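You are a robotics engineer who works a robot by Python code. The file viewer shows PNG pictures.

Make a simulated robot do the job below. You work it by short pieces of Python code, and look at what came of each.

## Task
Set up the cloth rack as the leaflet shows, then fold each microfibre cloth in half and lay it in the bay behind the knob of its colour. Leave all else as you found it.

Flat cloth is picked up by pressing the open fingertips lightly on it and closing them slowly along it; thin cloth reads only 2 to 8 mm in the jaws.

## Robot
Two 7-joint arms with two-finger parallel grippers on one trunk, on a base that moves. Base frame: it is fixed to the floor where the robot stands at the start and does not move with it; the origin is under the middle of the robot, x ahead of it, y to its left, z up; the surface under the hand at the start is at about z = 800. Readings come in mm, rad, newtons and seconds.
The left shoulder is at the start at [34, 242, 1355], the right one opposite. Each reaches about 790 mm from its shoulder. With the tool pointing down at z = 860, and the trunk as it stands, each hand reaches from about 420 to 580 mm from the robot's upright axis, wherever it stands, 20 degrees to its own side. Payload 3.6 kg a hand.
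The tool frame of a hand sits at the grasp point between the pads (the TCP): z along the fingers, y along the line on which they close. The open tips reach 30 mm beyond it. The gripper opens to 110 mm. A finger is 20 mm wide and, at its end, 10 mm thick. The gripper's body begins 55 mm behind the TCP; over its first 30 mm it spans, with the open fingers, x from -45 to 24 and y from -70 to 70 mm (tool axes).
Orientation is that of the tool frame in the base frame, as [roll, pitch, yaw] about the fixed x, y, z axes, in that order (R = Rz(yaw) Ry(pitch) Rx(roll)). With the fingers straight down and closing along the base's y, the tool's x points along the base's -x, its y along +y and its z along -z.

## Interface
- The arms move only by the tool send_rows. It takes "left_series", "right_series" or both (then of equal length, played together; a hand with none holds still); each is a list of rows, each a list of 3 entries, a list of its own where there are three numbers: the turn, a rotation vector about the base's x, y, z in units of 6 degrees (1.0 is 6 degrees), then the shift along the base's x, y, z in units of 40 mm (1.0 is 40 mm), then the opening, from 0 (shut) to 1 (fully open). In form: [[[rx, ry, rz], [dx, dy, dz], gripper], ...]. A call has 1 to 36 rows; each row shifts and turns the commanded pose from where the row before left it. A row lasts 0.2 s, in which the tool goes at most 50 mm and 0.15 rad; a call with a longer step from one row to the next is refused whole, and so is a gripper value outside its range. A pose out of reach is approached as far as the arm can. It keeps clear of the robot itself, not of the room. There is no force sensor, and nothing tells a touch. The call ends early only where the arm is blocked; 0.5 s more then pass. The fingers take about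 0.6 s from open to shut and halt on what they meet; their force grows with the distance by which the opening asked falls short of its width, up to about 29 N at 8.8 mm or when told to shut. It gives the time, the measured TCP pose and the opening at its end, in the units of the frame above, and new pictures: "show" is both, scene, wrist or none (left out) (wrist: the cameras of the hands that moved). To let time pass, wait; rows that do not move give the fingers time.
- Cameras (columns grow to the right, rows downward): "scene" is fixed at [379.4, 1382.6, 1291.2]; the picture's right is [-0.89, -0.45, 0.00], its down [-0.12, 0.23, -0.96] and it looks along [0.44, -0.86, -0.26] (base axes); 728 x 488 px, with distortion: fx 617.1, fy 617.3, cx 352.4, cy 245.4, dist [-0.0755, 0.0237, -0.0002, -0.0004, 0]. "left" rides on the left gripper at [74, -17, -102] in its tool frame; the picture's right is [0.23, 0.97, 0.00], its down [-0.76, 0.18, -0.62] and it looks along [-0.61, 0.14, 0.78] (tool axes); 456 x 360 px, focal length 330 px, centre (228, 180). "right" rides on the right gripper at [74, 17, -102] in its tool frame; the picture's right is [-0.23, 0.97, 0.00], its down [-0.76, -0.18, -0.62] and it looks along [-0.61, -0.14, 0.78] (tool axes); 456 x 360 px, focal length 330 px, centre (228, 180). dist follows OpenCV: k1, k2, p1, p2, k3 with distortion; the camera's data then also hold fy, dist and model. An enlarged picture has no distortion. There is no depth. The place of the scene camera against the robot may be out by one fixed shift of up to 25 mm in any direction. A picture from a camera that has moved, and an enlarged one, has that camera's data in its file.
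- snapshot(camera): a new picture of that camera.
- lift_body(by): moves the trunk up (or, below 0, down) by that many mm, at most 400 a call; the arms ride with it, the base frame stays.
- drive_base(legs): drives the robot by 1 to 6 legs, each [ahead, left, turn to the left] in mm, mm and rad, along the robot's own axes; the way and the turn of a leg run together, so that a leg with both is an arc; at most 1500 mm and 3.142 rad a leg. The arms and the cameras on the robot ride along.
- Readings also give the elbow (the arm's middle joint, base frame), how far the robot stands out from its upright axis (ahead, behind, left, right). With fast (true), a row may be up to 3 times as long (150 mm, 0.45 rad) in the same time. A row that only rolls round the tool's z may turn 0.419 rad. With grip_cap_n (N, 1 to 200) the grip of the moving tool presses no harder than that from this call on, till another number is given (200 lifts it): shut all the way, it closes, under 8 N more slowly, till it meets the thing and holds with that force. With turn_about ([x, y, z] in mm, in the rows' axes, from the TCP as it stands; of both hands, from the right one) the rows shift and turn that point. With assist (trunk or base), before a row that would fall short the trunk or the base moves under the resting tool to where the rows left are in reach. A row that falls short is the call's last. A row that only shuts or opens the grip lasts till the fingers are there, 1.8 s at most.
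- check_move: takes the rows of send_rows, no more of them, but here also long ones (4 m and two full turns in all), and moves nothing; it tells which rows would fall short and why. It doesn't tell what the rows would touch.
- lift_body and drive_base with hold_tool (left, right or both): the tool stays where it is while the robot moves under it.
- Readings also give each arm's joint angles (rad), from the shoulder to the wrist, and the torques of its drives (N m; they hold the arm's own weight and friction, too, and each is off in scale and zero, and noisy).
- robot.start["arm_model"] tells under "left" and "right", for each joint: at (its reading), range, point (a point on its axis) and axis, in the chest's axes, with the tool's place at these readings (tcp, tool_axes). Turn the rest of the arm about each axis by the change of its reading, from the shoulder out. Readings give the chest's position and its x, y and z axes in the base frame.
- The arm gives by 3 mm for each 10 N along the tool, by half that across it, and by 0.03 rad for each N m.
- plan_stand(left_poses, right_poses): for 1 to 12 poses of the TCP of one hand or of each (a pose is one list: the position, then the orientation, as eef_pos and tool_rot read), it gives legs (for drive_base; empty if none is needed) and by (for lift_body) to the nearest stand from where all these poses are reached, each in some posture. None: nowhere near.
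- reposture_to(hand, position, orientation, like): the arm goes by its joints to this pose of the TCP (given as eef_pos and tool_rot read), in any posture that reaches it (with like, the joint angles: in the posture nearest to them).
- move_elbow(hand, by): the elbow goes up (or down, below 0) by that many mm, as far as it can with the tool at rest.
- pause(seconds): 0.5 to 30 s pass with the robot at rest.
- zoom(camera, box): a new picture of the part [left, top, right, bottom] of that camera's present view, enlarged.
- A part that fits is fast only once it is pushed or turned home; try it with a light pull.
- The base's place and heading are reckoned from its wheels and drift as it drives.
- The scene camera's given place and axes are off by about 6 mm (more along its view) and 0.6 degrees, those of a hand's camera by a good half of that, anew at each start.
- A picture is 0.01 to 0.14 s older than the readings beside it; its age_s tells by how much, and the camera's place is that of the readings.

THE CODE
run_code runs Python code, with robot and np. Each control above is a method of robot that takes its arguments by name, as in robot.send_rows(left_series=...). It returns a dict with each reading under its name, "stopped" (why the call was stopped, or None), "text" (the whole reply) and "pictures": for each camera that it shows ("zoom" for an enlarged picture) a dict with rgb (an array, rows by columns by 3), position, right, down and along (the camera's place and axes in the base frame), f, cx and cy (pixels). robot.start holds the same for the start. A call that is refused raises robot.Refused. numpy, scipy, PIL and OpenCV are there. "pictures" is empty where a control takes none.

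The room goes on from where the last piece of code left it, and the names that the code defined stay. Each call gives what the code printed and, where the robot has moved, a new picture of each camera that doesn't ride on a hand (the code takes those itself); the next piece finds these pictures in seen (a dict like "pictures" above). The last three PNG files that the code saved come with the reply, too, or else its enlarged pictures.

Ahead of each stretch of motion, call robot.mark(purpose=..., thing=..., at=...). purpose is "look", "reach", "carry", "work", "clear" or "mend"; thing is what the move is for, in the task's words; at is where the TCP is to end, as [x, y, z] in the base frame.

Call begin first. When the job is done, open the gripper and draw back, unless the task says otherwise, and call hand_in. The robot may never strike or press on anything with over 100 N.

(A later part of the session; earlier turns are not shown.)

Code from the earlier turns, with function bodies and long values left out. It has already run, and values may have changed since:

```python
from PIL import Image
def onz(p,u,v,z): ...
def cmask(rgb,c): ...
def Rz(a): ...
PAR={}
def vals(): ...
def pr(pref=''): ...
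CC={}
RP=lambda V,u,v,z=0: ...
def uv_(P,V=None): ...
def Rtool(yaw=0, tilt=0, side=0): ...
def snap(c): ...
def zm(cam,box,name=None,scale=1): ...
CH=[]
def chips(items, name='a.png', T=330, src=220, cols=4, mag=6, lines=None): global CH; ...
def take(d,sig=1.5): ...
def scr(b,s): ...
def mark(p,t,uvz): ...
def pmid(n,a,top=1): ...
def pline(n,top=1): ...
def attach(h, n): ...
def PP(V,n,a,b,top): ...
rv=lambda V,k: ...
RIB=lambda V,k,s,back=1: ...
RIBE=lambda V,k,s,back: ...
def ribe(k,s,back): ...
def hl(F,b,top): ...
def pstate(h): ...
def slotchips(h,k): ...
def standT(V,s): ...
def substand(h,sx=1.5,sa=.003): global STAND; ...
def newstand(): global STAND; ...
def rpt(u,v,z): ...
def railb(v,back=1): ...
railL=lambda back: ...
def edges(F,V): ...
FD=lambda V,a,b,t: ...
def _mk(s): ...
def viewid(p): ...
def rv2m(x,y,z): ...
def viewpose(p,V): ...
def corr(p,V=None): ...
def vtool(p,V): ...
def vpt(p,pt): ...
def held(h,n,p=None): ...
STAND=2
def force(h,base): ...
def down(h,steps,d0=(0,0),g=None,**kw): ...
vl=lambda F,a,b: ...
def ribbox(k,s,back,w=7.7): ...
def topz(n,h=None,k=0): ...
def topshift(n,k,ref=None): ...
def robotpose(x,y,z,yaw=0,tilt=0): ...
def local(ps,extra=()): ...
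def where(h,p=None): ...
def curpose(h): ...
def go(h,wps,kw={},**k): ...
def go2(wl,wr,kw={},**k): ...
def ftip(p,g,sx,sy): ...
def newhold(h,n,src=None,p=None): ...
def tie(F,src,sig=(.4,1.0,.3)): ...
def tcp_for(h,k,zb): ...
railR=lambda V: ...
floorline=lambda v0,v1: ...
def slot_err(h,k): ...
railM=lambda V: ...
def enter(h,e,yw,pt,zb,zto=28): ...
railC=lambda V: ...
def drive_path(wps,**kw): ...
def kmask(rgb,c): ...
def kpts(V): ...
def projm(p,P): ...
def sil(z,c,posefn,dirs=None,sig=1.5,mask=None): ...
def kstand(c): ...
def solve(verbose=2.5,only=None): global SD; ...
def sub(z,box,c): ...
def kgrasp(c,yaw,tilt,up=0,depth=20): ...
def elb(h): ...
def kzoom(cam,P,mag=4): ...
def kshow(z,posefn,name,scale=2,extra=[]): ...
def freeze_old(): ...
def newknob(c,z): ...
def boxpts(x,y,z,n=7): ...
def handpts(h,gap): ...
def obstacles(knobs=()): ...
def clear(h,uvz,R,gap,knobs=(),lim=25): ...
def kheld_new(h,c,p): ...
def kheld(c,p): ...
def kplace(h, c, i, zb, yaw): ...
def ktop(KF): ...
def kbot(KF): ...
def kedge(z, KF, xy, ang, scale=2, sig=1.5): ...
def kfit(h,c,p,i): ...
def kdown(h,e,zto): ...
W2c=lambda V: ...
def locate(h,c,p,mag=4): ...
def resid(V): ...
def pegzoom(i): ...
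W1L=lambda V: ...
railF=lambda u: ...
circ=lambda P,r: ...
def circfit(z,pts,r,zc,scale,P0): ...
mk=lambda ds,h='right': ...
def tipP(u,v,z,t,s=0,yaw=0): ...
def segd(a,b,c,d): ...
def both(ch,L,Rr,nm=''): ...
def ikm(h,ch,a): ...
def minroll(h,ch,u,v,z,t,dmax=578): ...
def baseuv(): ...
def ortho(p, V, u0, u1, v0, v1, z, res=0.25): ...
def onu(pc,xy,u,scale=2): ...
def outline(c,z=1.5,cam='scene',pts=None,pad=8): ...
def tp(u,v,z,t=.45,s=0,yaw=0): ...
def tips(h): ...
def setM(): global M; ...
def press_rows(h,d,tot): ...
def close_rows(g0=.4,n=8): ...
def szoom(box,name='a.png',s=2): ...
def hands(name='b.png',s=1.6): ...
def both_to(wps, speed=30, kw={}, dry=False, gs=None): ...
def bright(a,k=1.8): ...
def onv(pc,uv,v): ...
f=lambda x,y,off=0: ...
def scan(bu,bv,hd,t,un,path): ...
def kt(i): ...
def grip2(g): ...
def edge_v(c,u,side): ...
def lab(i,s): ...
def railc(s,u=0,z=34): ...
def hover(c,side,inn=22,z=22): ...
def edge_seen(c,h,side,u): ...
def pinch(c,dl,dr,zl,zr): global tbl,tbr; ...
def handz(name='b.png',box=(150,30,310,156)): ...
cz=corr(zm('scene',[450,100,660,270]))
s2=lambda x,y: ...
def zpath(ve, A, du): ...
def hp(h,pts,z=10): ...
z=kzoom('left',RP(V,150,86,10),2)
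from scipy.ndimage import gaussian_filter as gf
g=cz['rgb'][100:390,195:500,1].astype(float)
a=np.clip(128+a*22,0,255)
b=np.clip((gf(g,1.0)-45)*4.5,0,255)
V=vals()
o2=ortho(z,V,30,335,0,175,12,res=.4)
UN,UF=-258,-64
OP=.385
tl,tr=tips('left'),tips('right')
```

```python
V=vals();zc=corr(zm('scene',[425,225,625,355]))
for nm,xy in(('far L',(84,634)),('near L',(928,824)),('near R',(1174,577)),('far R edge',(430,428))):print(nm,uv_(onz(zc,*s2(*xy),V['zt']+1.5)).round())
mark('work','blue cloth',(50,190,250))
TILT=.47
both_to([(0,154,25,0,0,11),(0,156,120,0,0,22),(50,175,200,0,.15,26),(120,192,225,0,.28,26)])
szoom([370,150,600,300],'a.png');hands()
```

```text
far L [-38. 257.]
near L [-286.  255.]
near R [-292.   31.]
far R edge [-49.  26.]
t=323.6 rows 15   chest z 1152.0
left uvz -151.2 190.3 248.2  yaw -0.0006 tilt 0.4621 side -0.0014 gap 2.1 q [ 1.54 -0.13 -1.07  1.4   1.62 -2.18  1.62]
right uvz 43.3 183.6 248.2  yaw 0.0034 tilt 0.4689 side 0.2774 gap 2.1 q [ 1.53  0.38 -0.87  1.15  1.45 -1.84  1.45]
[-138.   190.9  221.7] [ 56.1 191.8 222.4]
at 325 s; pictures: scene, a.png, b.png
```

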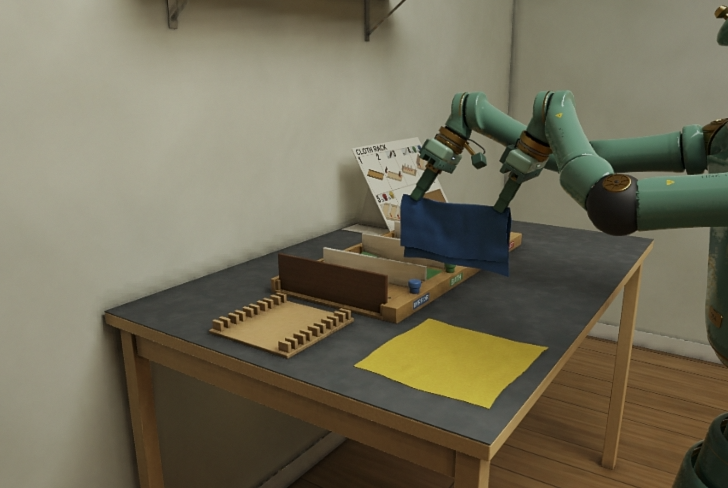

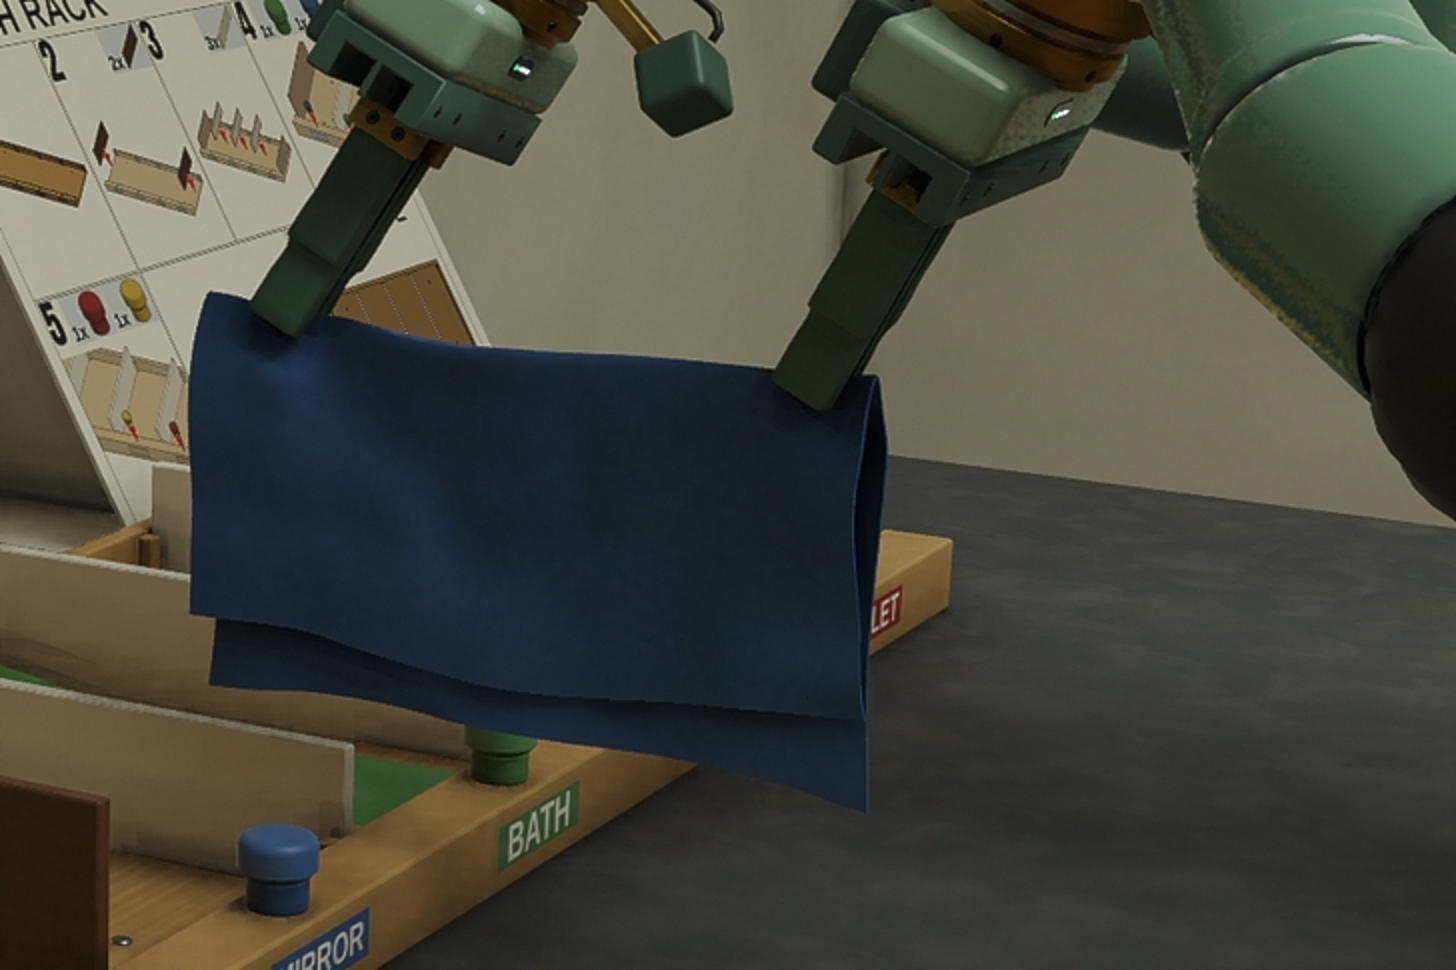

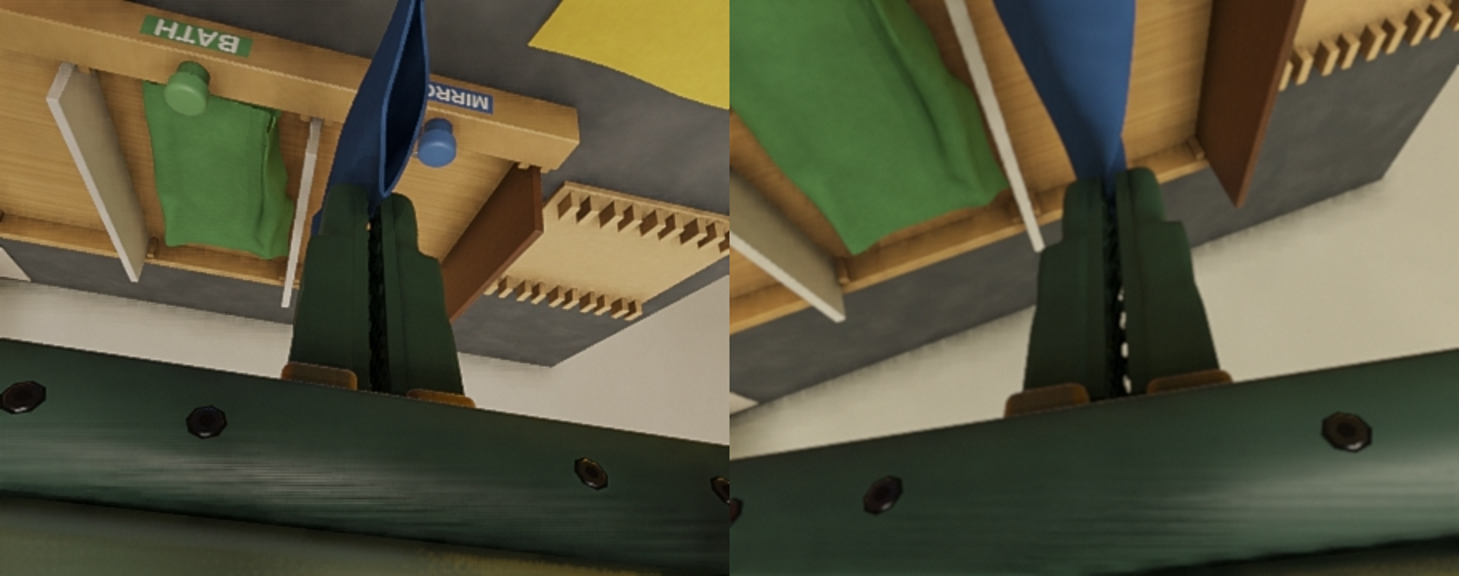

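```python
V=vals();zc=corr(zm('scene',[370,150,600,300]))
for nm,xy,v in(('short far',(191,613),196),('short mid',(500,690),192),('short near',(861,719),198),('long far',(210,684),188),('long mid',(500,730),184),('long near',(868,812),192),('ridge far',(208,292),191),('ridge near',(878,376),191)):print(nm,onv(zc,s2(*xy),v))
mark('carry','blue cloth',(222,305,248))
r=drive_path([(-511,198,.405)]);print(baseuv(),tips('left'),tips('right'));setM()
freeze_old()
chips([('left','rib2+',ribe(2,1,1)),('left','rib1-',ribe(1,-1,1)),('left','rib1+',ribe(1,1,1)),('left','rib0-',ribe(0,-1,1)),('left','scrB',scr(1,1)),('right','rib1+',ribe(1,1,1)),('right','rib2+',ribe(2,1,1)),('right','scrB',scr(1,1))],'a.png',T=330,src=300,mag=4)
hands()
```

```text
short far [ 88.5 196.  113.5]
short mid [-32.5 192.  103.5]
short near [-163.5  198.   116.8]
long far [ 84.7 188.   85.4]
long mid [-29.3 184.   86.4]
long near [-165.7  192.    83.8]
ridge far [ 86.4 191.  230.4]
ridge near [-159.3  191.   228.6]
[[209.55  36.99  -0.  ]] goal 299.0726286409649 221.04009214166624 0.2987021937102785
t 328.3 stopped None
left [839.7, 268.2, 1046.3] [-3.139, 0.462, 3.027] gap 2.1 q [1.541, -0.131, -1.07, 1.395, 1.618, -2.182, 1.623] elbow [610.3, 495.7, 1096.9]
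right [1032.3, 238.1, 1046.8] [2.866, 0.468, 3.038] gap 2.1 q [1.529, 0.374, -0.867, 1.143, 1.449, -1.836, 1.454] elbow [751.3, 3.1, 1099.3]
base [288.0, 214.3, 0.296] chest [355.2, 234.6, 1151.6] [0.9403, 0.287, -0.1829] out [740.0, 310.0, 302.0, 414.0] [-264.0, 499.0]
[]
[-521.29  190.12    0.4 ] [ 33.1 300.2 222.4] [226.4 299.1 223. ]
at 329 s; pictures: scene, a.png, b.png
```

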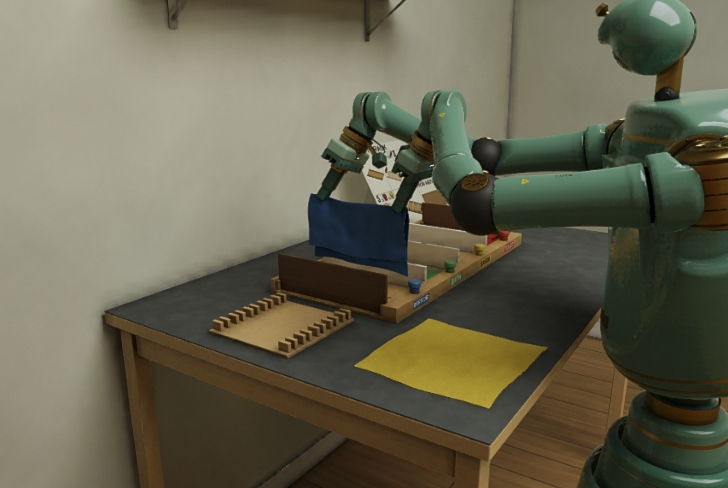

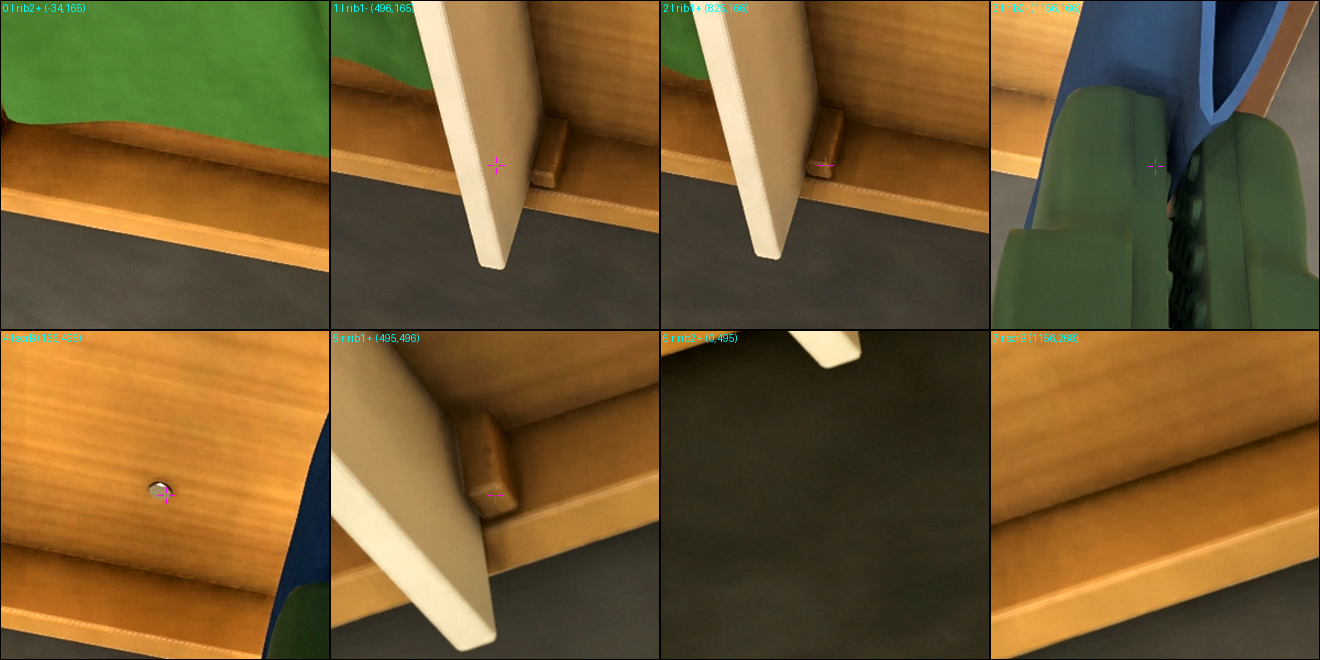

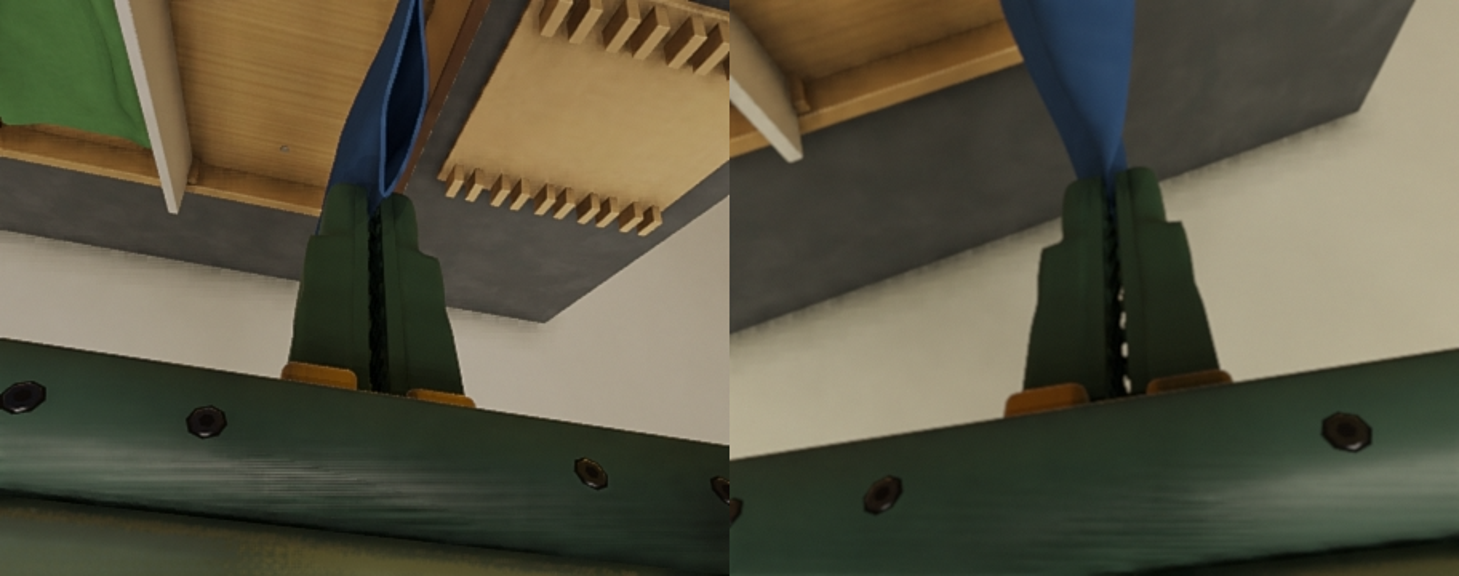

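```python
take({2:(822,163),4:(160,491),5:(490,490)},sig=3)
solve(9,only=local([CH[2]['z'],CH[5]['z']]));pr('s%d_'%STAND);print(baseuv());setM()
TILT=.52;DU=77-UN
def laypath(v0,A,du,rolls):
    pts=[(du-12,-9,200,24),(du,0,162,18),(du,-4,140,13),(du,-10,124,12),(du,-28,106,15),(du,-63,74,18),(du,-98,41,16),(du,-105,29,9)]
    return [(p[0],v0+A*p[1],p[2],*r,p[3]) for p,r in zip(pts,rolls)]
RA=[(0,.34),(0,.4),(0,.4),(0,.38),(-.02,.32),(-.13,.17),(-.26,.03),(-.3,0)]
lp=laypath(321,1,DU,RA);both_to(lp,dry=True)
for w in lp[-4:]:
  for h,u,s in(('left',UN+DU,w[3]),('right',UF+DU,w[4])):
    R=Rtool(0,TILT,s);tcp=np.array([u,w[1],w[2]])-30*(Rz(-PAR['R_a'][0])@R)[:,2];print(w[1:3],h,s,[c for c in clear(h,tcp,R,16,knobs=(0,1),lim=22) if 'floor' not in c and 'table' not in c])
mark('carry','blue cloth',(256,216,55))
both_to(lp)
szoom([290,190,470,310],'a.png');hands()
```

```text
rms 0.379
s11_x=6.9±1.3; s11_y=3.4±7.7; s11_a=-0.02667±0.0094
[-519.87  193.31    0.4 ]
18 every row is in reach
(293, 106) left -0.02 []
(293, 106) right 0.32 []
(258, 74) left -0.13 []
(258, 74) right 0.17 []
(223, 41) left -0.26 ['fingers-knob0 20']
(223, 41) right 0.03 ['fingers-panel1 22']
(216, 29) left -0.3 ['body-knob0 19', 'fingers-knob0 14']
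(216, 29) right 0 ['fingers-panel1 16']
t=333.4 rows 18   chest z 1150.7
left uvz 61.2 226.1 54.1  yaw 0.0053 tilt 0.5176 side -0.2988 gap 2.1 q [ 1.18 -0.24 -1.18  1.04  1.08 -1.3   1.03]
right uvz 254.5 216.6 55.7  yaw -0.0044 tilt 0.5221 side 0.0028 gap 2.1 q [ 1.27  0.38 -0.96  0.94  1.02 -1.49  1.29]
[ 75.4 217.3  29.2] [269.5 216.6  29.6]
at 333 s; pictures: scene, a.png, b.png
```

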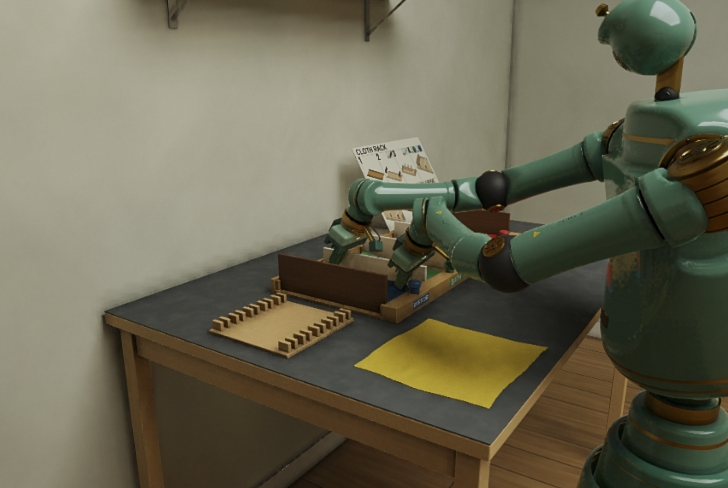

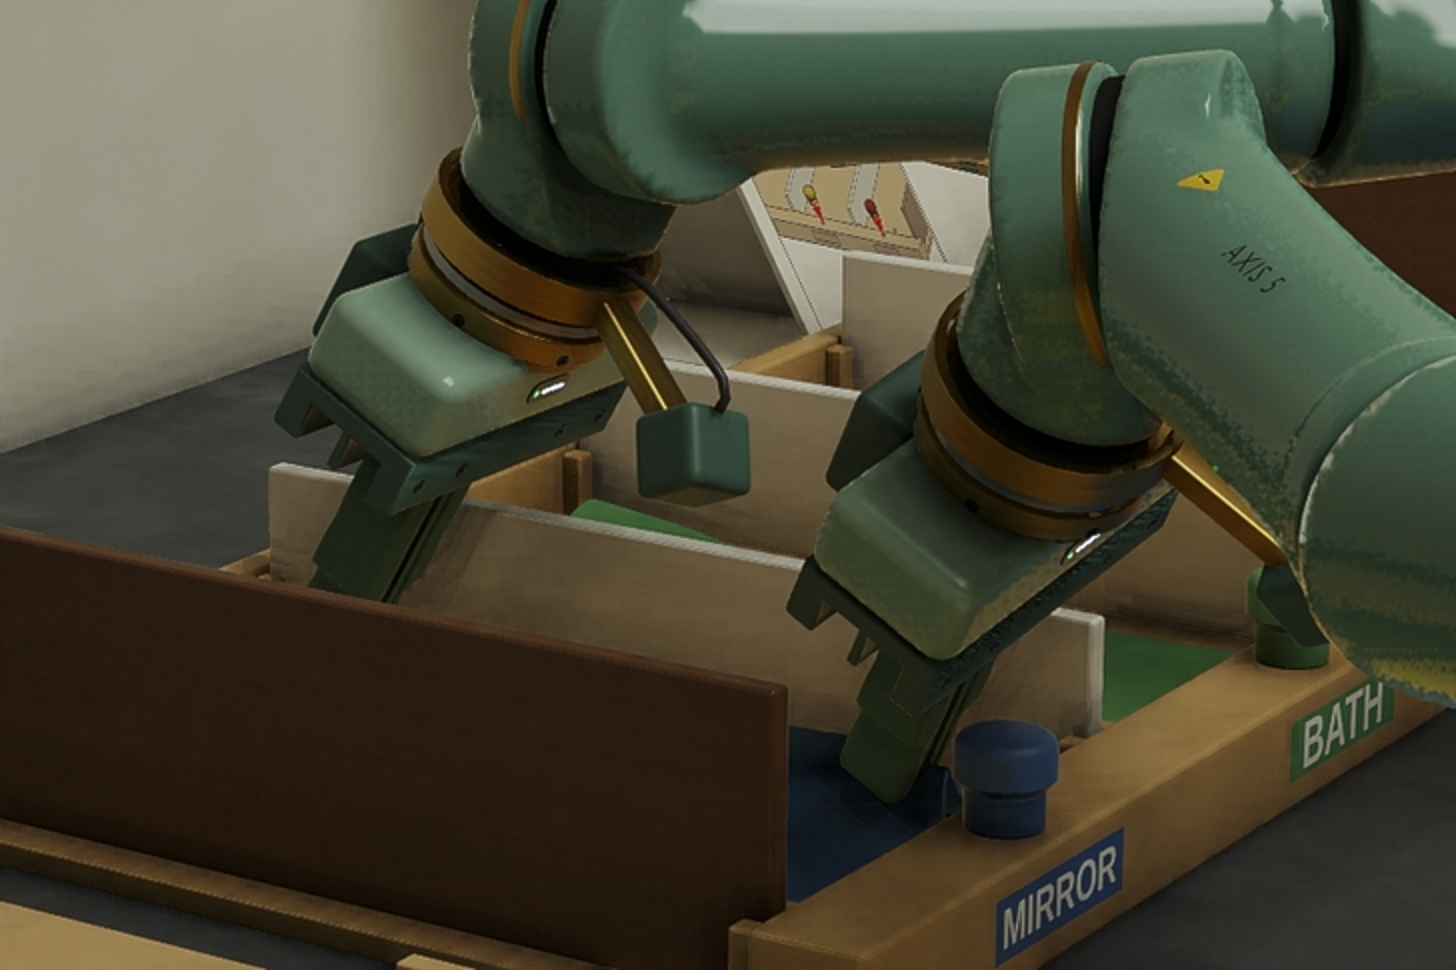

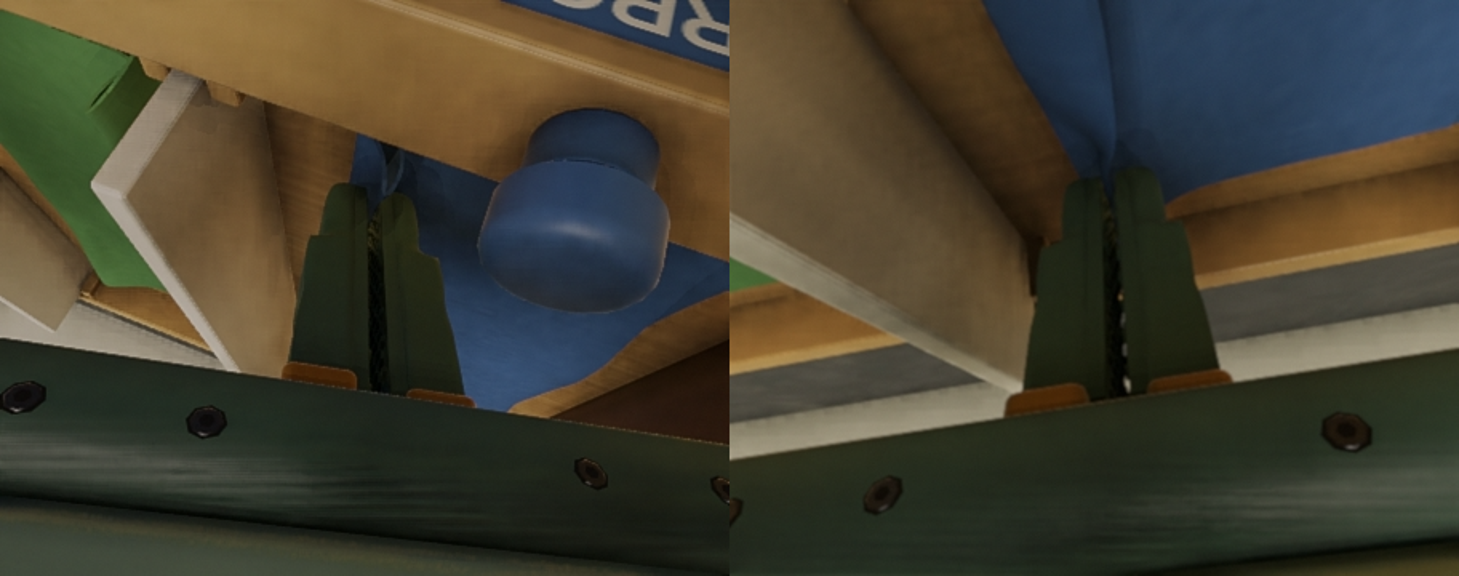

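```python
mark('clear','blue cloth',(100,270,215))
def leave(v,B,du,rl,rr,vend,t=None):
    t=t or TILT
    grip2(.1)
    wl=[(*tp(UN+du,v+B*11,30,t,rl),.1,7),(*tp(UN+du-5,v+B*9,62,t,rl*.9),.12,16),(*tp(25,(v+vend)/2,145,.48,rl*.3),.3),(*tp(-85,vend,190,.42),.385)]
    wr=[(*tp(UF+du,v+B*11,30,t,rr),.1,7),(*tp(UF+du-5,v+B*9,62,t,rr*.9),.12,16),(*tp(219,(v+vend)/2,145,.48,rr*.3),.3),(*tp(109,vend,190,.45),.385)]
    go2(wl,wr,speed=36)
leave(216,-1,DU,-.3,-.04,268)
V=vals();hands('b.png')
z=kzoom('left',RP(V,150,258,10),2);Image.fromarray(bright(z['rgb'],1.7)).resize((912,720),Image.BICUBIC).save('c.png')
Image.fromarray(bright(ortho(z,V,30,335,165,350,12,res=.4),1.8)).save('a.png')
```

```text
t=334.0 rows 1   chest z 1150.6
left uvz 62.4 224.8 54.4  yaw 0.0070 tilt 0.5180 side -0.3031 gap 11.2 q [ 1.18 -0.25 -1.18  1.04  1.08 -1.3   1.03]
right uvz 254.3 216.3 55.9  yaw -0.0043 tilt 0.5214 side 0.0028 gap 11.1 q [ 1.27  0.38 -0.96  0.94  1.02 -1.49  1.29]
t=337.0 rows 12   chest z 1150.3
left uvz -95.4 265.8 217.9  yaw -0.0092 tilt 0.4231 side 0.0081 gap 42.0 q [ 1.55 -0.04 -1.27  1.86  1.89 -2.33  2.17]
right uvz 97.2 267.8 216.8  yaw 0.0051 tilt 0.4551 side -0.0028 gap 42.6 q [ 1.45  0.47 -1.02  1.68  1.79 -2.46  2.24]
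at 337 s; pictures: scene, b.png, c.png, a.png
```

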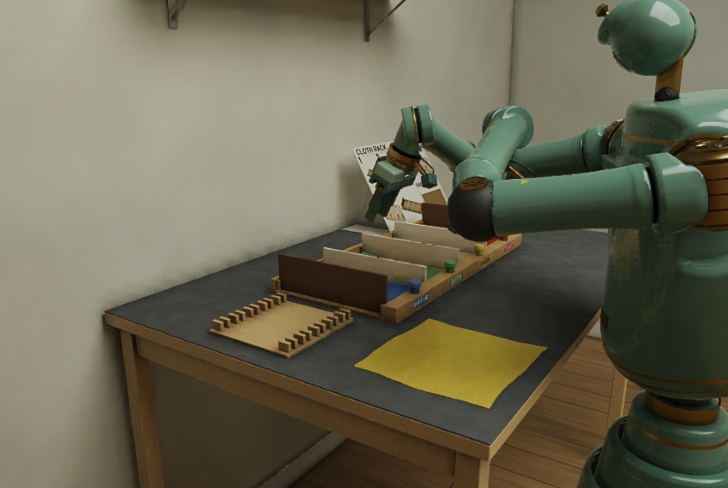

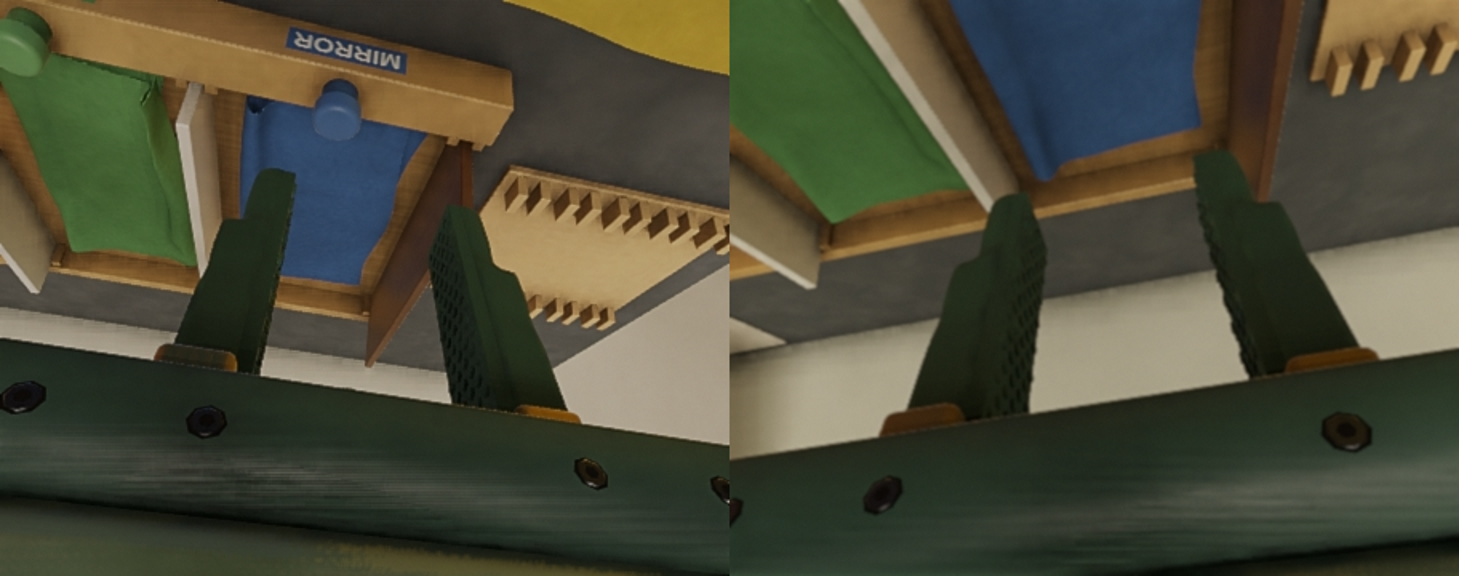

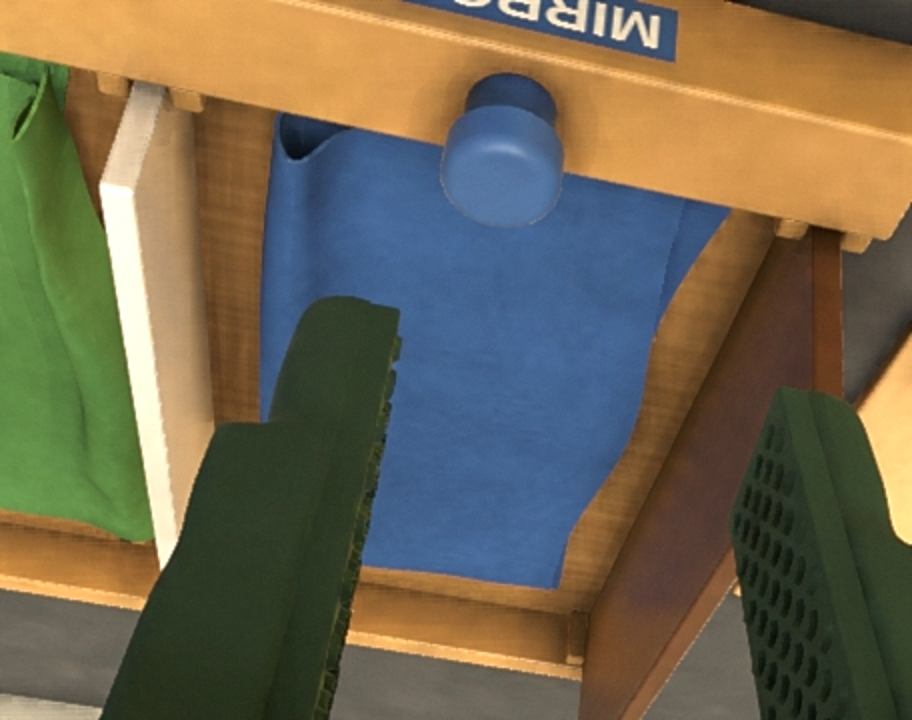

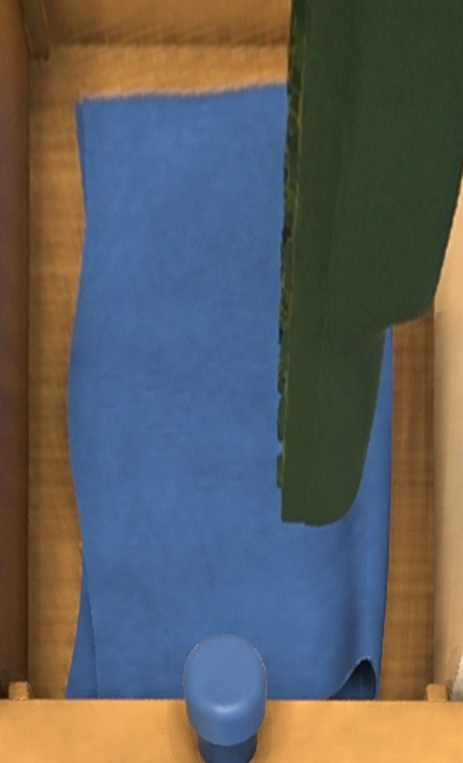

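```python
mark('reach','yellow cloth',(-77,444,32))
r=drive_path([(-689,368,.405)]);print(baseuv(),tips('left'),tips('right'));setM()
freeze_old()
def cc(c,i):return CC[c,i]
chips([('left','lab0-',lab(0,-1)),('left','lab0+',lab(0,1)),('left','lab1+',lab(1,1)),('left','scrF',scr(0,1)),('left','scrB',scr(1,1)),('left','rib0',ribe(0,-1,1)),('right','rib0',ribe(0,-1,1)),('right','rib0+',ribe(0,1,1))],'a.png',T=330,src=300,mag=4)
hands()
```

```text
[[-86.98 227.01   0.01]] goal 137.88723245994134 405.576359318262 0.30117438890635345
t 339.2 stopped None
left [566.4, 437.0, 1017.1] [3.134, 0.423, 3.036] gap 42.0 q [1.557, -0.042, -1.271, 1.861, 1.89, -2.335, 2.173] elbow [456.4, 714.2, 1093.7]
right [759.3, 419.5, 1016.1] [-3.139, 0.453, 3.055] gap 42.6 q [1.45, 0.469, -1.019, 1.679, 1.794, -2.461, 2.244] elbow [596.7, 172.3, 1074.6]
base [140.5, 404.3, 0.305] chest [202.9, 425.8, 1150.1] [0.938, 0.2952, -0.1819] out [625.0, 317.0, 299.0, 436.0] [-264.0, 499.0]
[]
[-686.27  367.      0.41] [-252.8  444.4  191. ] [-60.3 446.7 189.3]
at 339 s; pictures: scene, a.png, b.png
```

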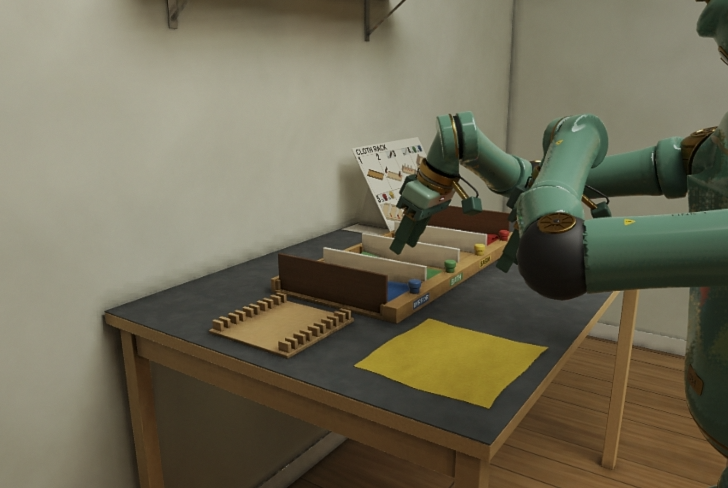

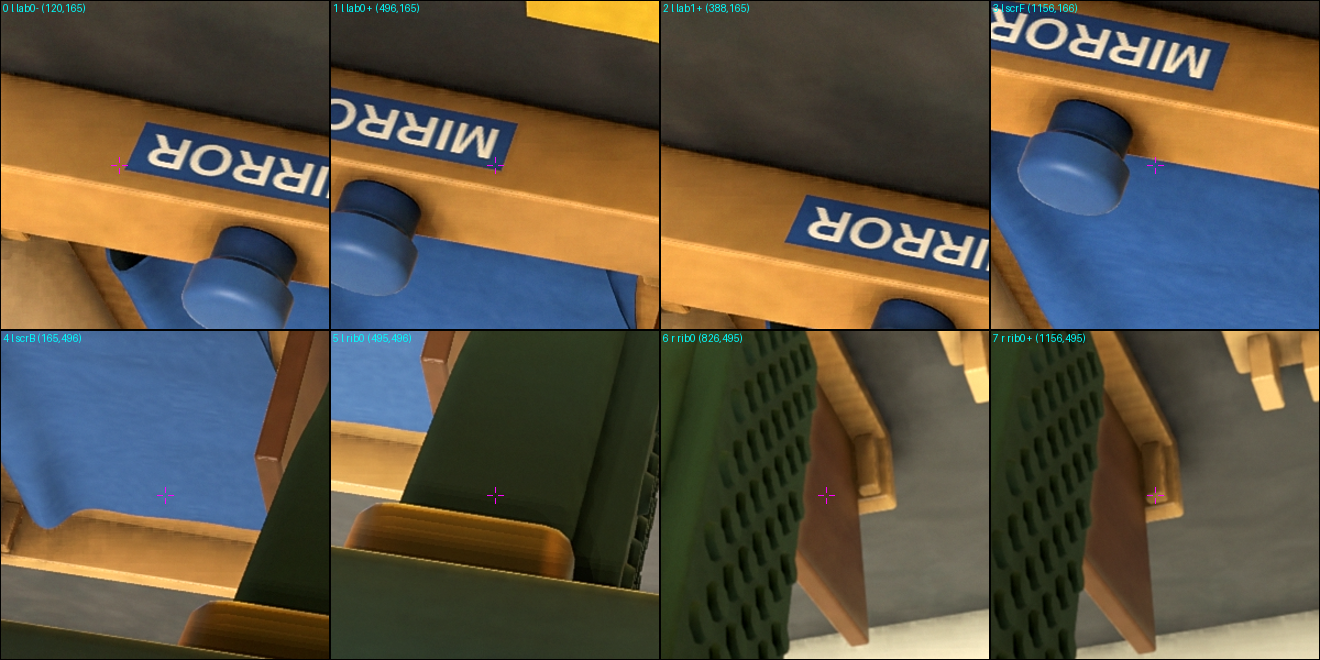

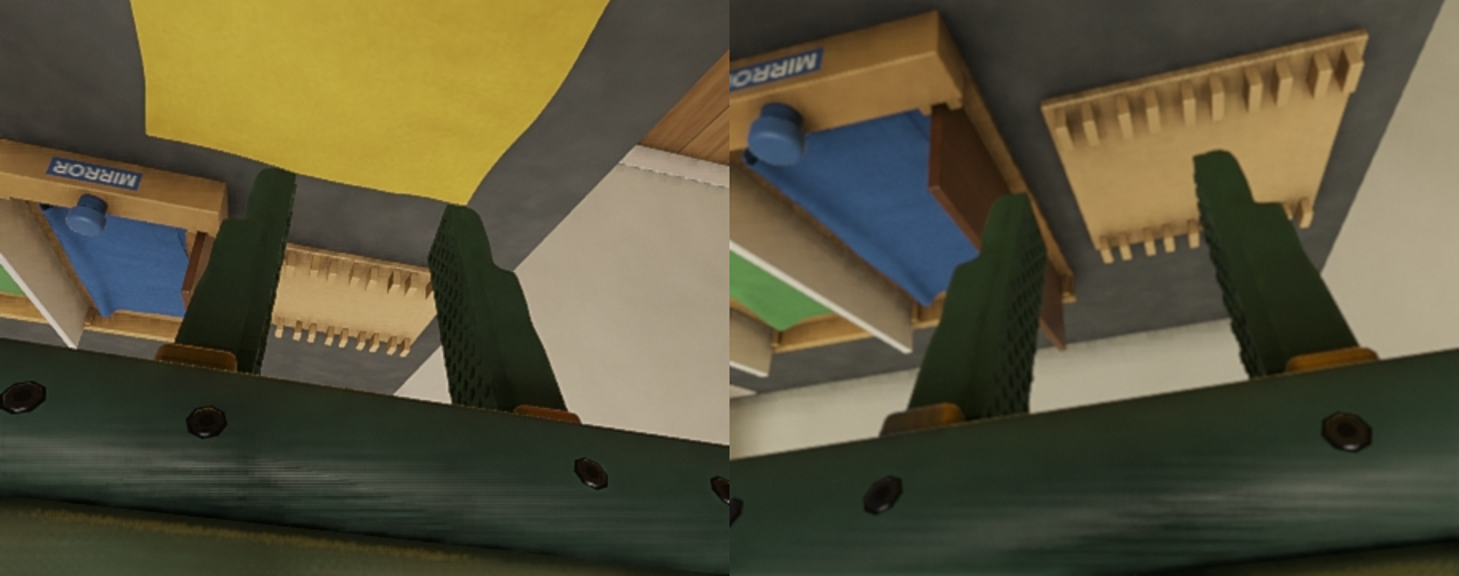

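```python
take({0:(124,169),1:(501,171),7:(1157,495)},sig=2.5)
solve(9,only=local([CH[0]['z'],CH[7]['z']]));pr('s%d_'%STAND);setM()
hp('left',[(146,134),(467,205),(143,60),(560,88)],1.5)
go2([(*tp(UN,445.5,22),OP)],[(*tp(UF,443,22),OP)],speed=32);print(tips('left'),tips('right'))
tl,tr=tips('left'),tips('right')
pinch('yellow',(0,.6*(445.5-tl[1])),(0,.6*(443-tr[1])),20.3,20.3)
szoom([340,270,570,420],'a.png');handz()
```

```text
rms 0.284
s12_x=10.3±2.0; s12_y=5.0±4.6; s12_a=-0.02462±0.0055
left (146, 134) [-43. 300.]
left (467, 205) [-35. 563.]
left (143, 60) [-115.  309.]
left (560, 88) [-167.  573.]
t=341.4 rows 8   chest z 1151.9
left uvz -271.1 444.1 47.9  yaw -0.0013 tilt 0.4467 side -0.0040 gap 42.0 q [ 1.13  0.04 -1.43  1.82  1.23 -2.02  1.85]
right uvz -75.4 441.4 46.9  yaw -0.0005 tilt 0.4516 side -0.0044 gap 42.6 q [ 1.1   0.45 -1.05  1.6   1.22 -2.01  1.96]
[-258.1  443.9   20.8] [-62.3 441.2  19.9]
t=342.4 rows 4   chest z 1151.4
left uvz -271.6 444.6 33.2  yaw -0.0025 tilt 0.4576 side 0.0004 gap 42.0 q [ 1.1   0.04 -1.45  1.8   1.16 -1.97  1.83]
right uvz -77.0 443.8 32.7  yaw -0.0018 tilt 0.4566 side -0.0014 gap 42.6 q [ 1.08  0.45 -1.06  1.57  1.16 -1.96  1.93]
   push (u,v,z) N [ -0.4  -1.9 -13.3] dtau [-4.59  1.47 -3.85 -2.5   1.27  0.52  0.04]
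   push (u,v,z) N [-1.1 -0.8 -8.5] dtau [-5.    1.06 -2.91 -0.5   0.73  0.25 -0.07]
t=350.2 rows 10   chest z 1151.1
left uvz -270.9 445.4 33.4  yaw 0.0032 tilt 0.4542 side 0.0015 gap 5.3 q [ 1.1   0.04 -1.45  1.8   1.16 -1.98  1.83]
right uvz -77.0 442.5 33.1  yaw -0.0036 tilt 0.4617 side 0.0043 gap 2.1 q [ 1.07  0.45 -1.06  1.58  1.16 -1.96  1.94]
[-257.7  445.5    6.5] [-63.7 442.6   6.2]
at 350 s; pictures: scene, a.png, b.png
```

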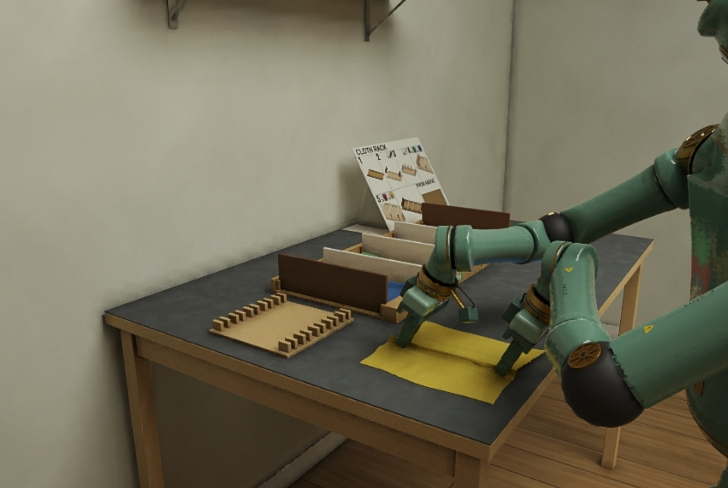

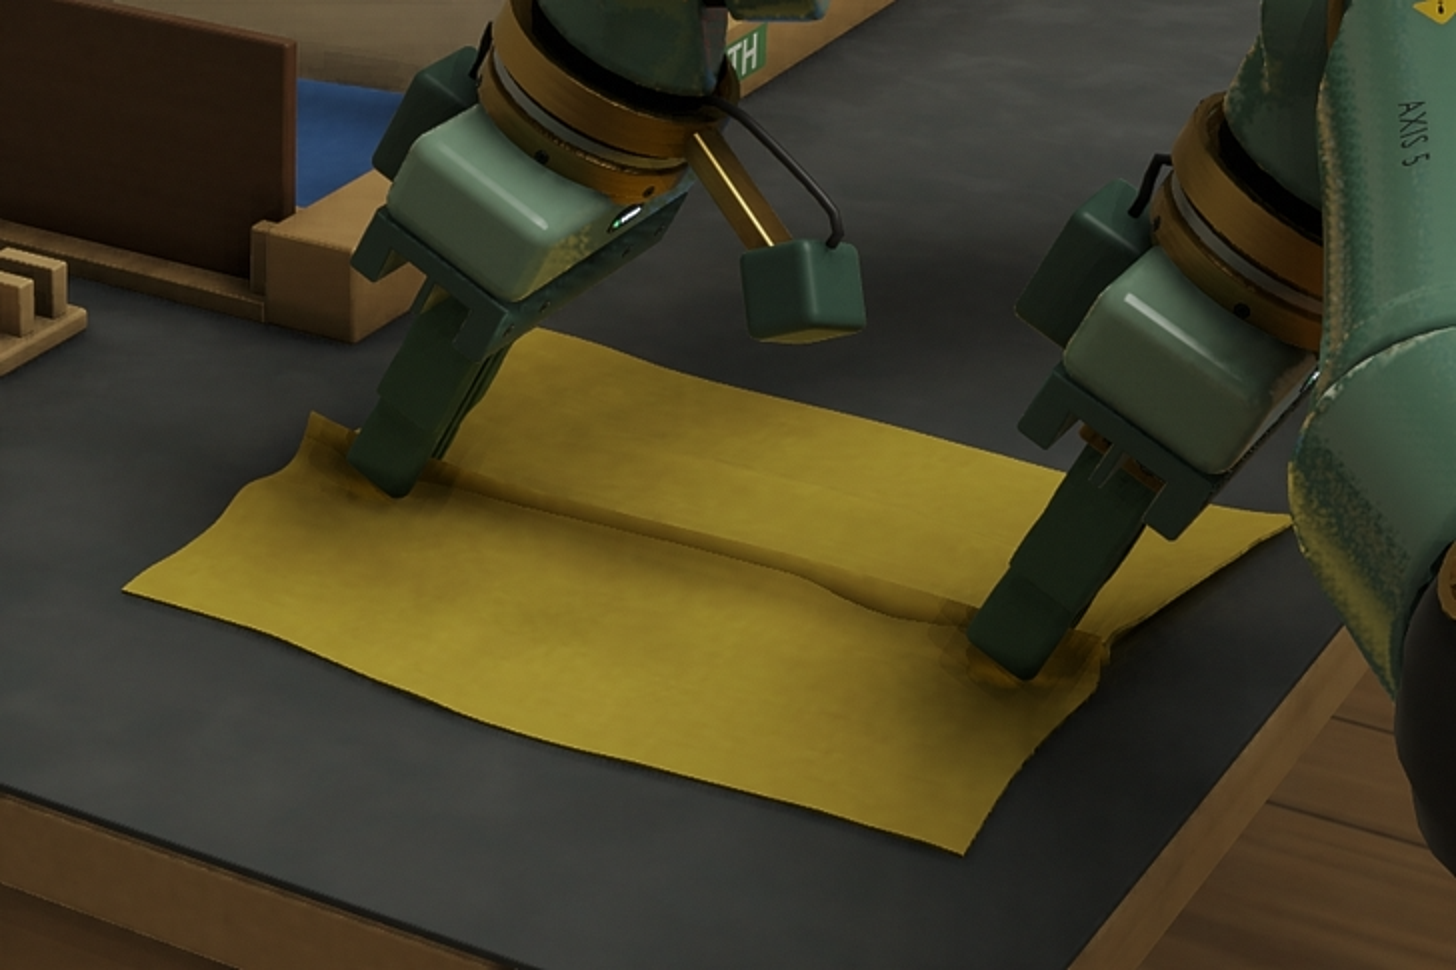

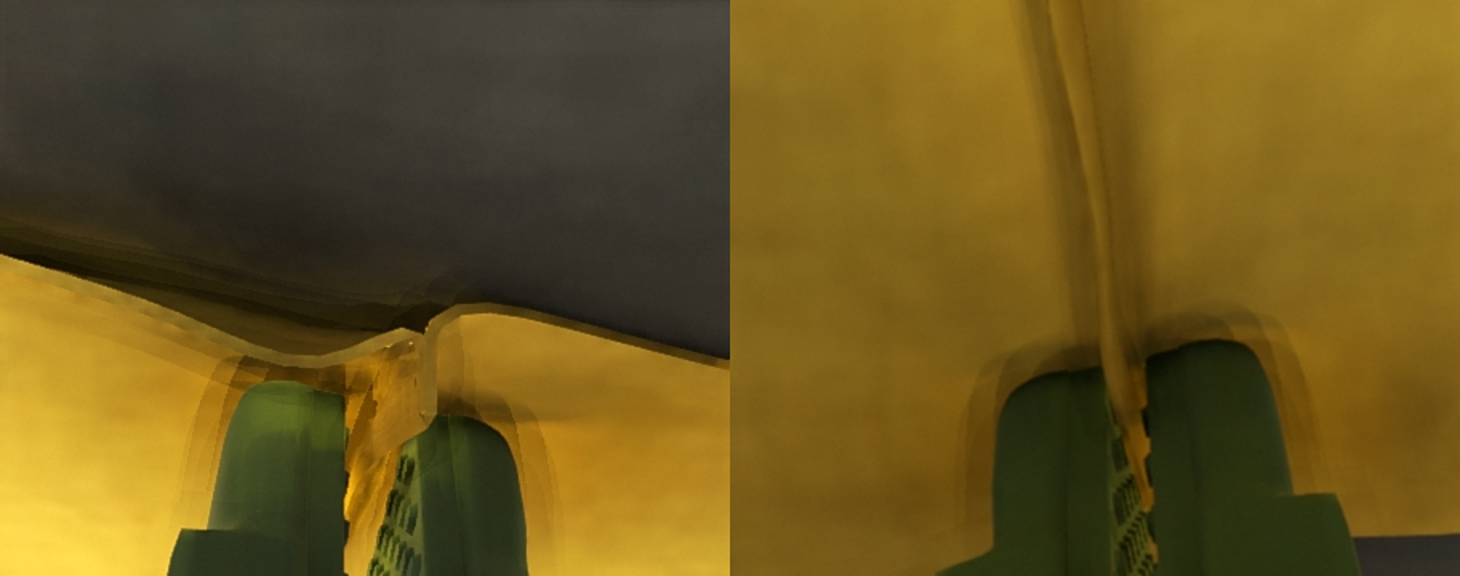

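```python
mark('work','yellow cloth',(50,480,280))
TILT=.47
both_to([(0,444,22,0,0,9),(0,446,120,0,0,22),(45,465,215,0,.15,26),(115,482,258,0,.28,26)])
szoom([270,150,540,330],'a.png');hands()
```

```text
t=353.9 rows 16   chest z 1150.8
left uvz -157.5 480.5 280.6  yaw -0.0000 tilt 0.4676 side -0.0055 gap 2.0 q [ 1.58 -0.14 -1.01  1.42  1.71 -2.3   1.69]
right uvz 37.4 471.2 279.8  yaw 0.0038 tilt 0.4611 side 0.2723 gap 1.7 q [ 1.53  0.31 -0.72  1.14  1.44 -2.02  1.5 ]
[-143.8  480.6  253.5] [ 50.2 479.2 253.8]
at 355 s; pictures: scene, a.png, b.png
```

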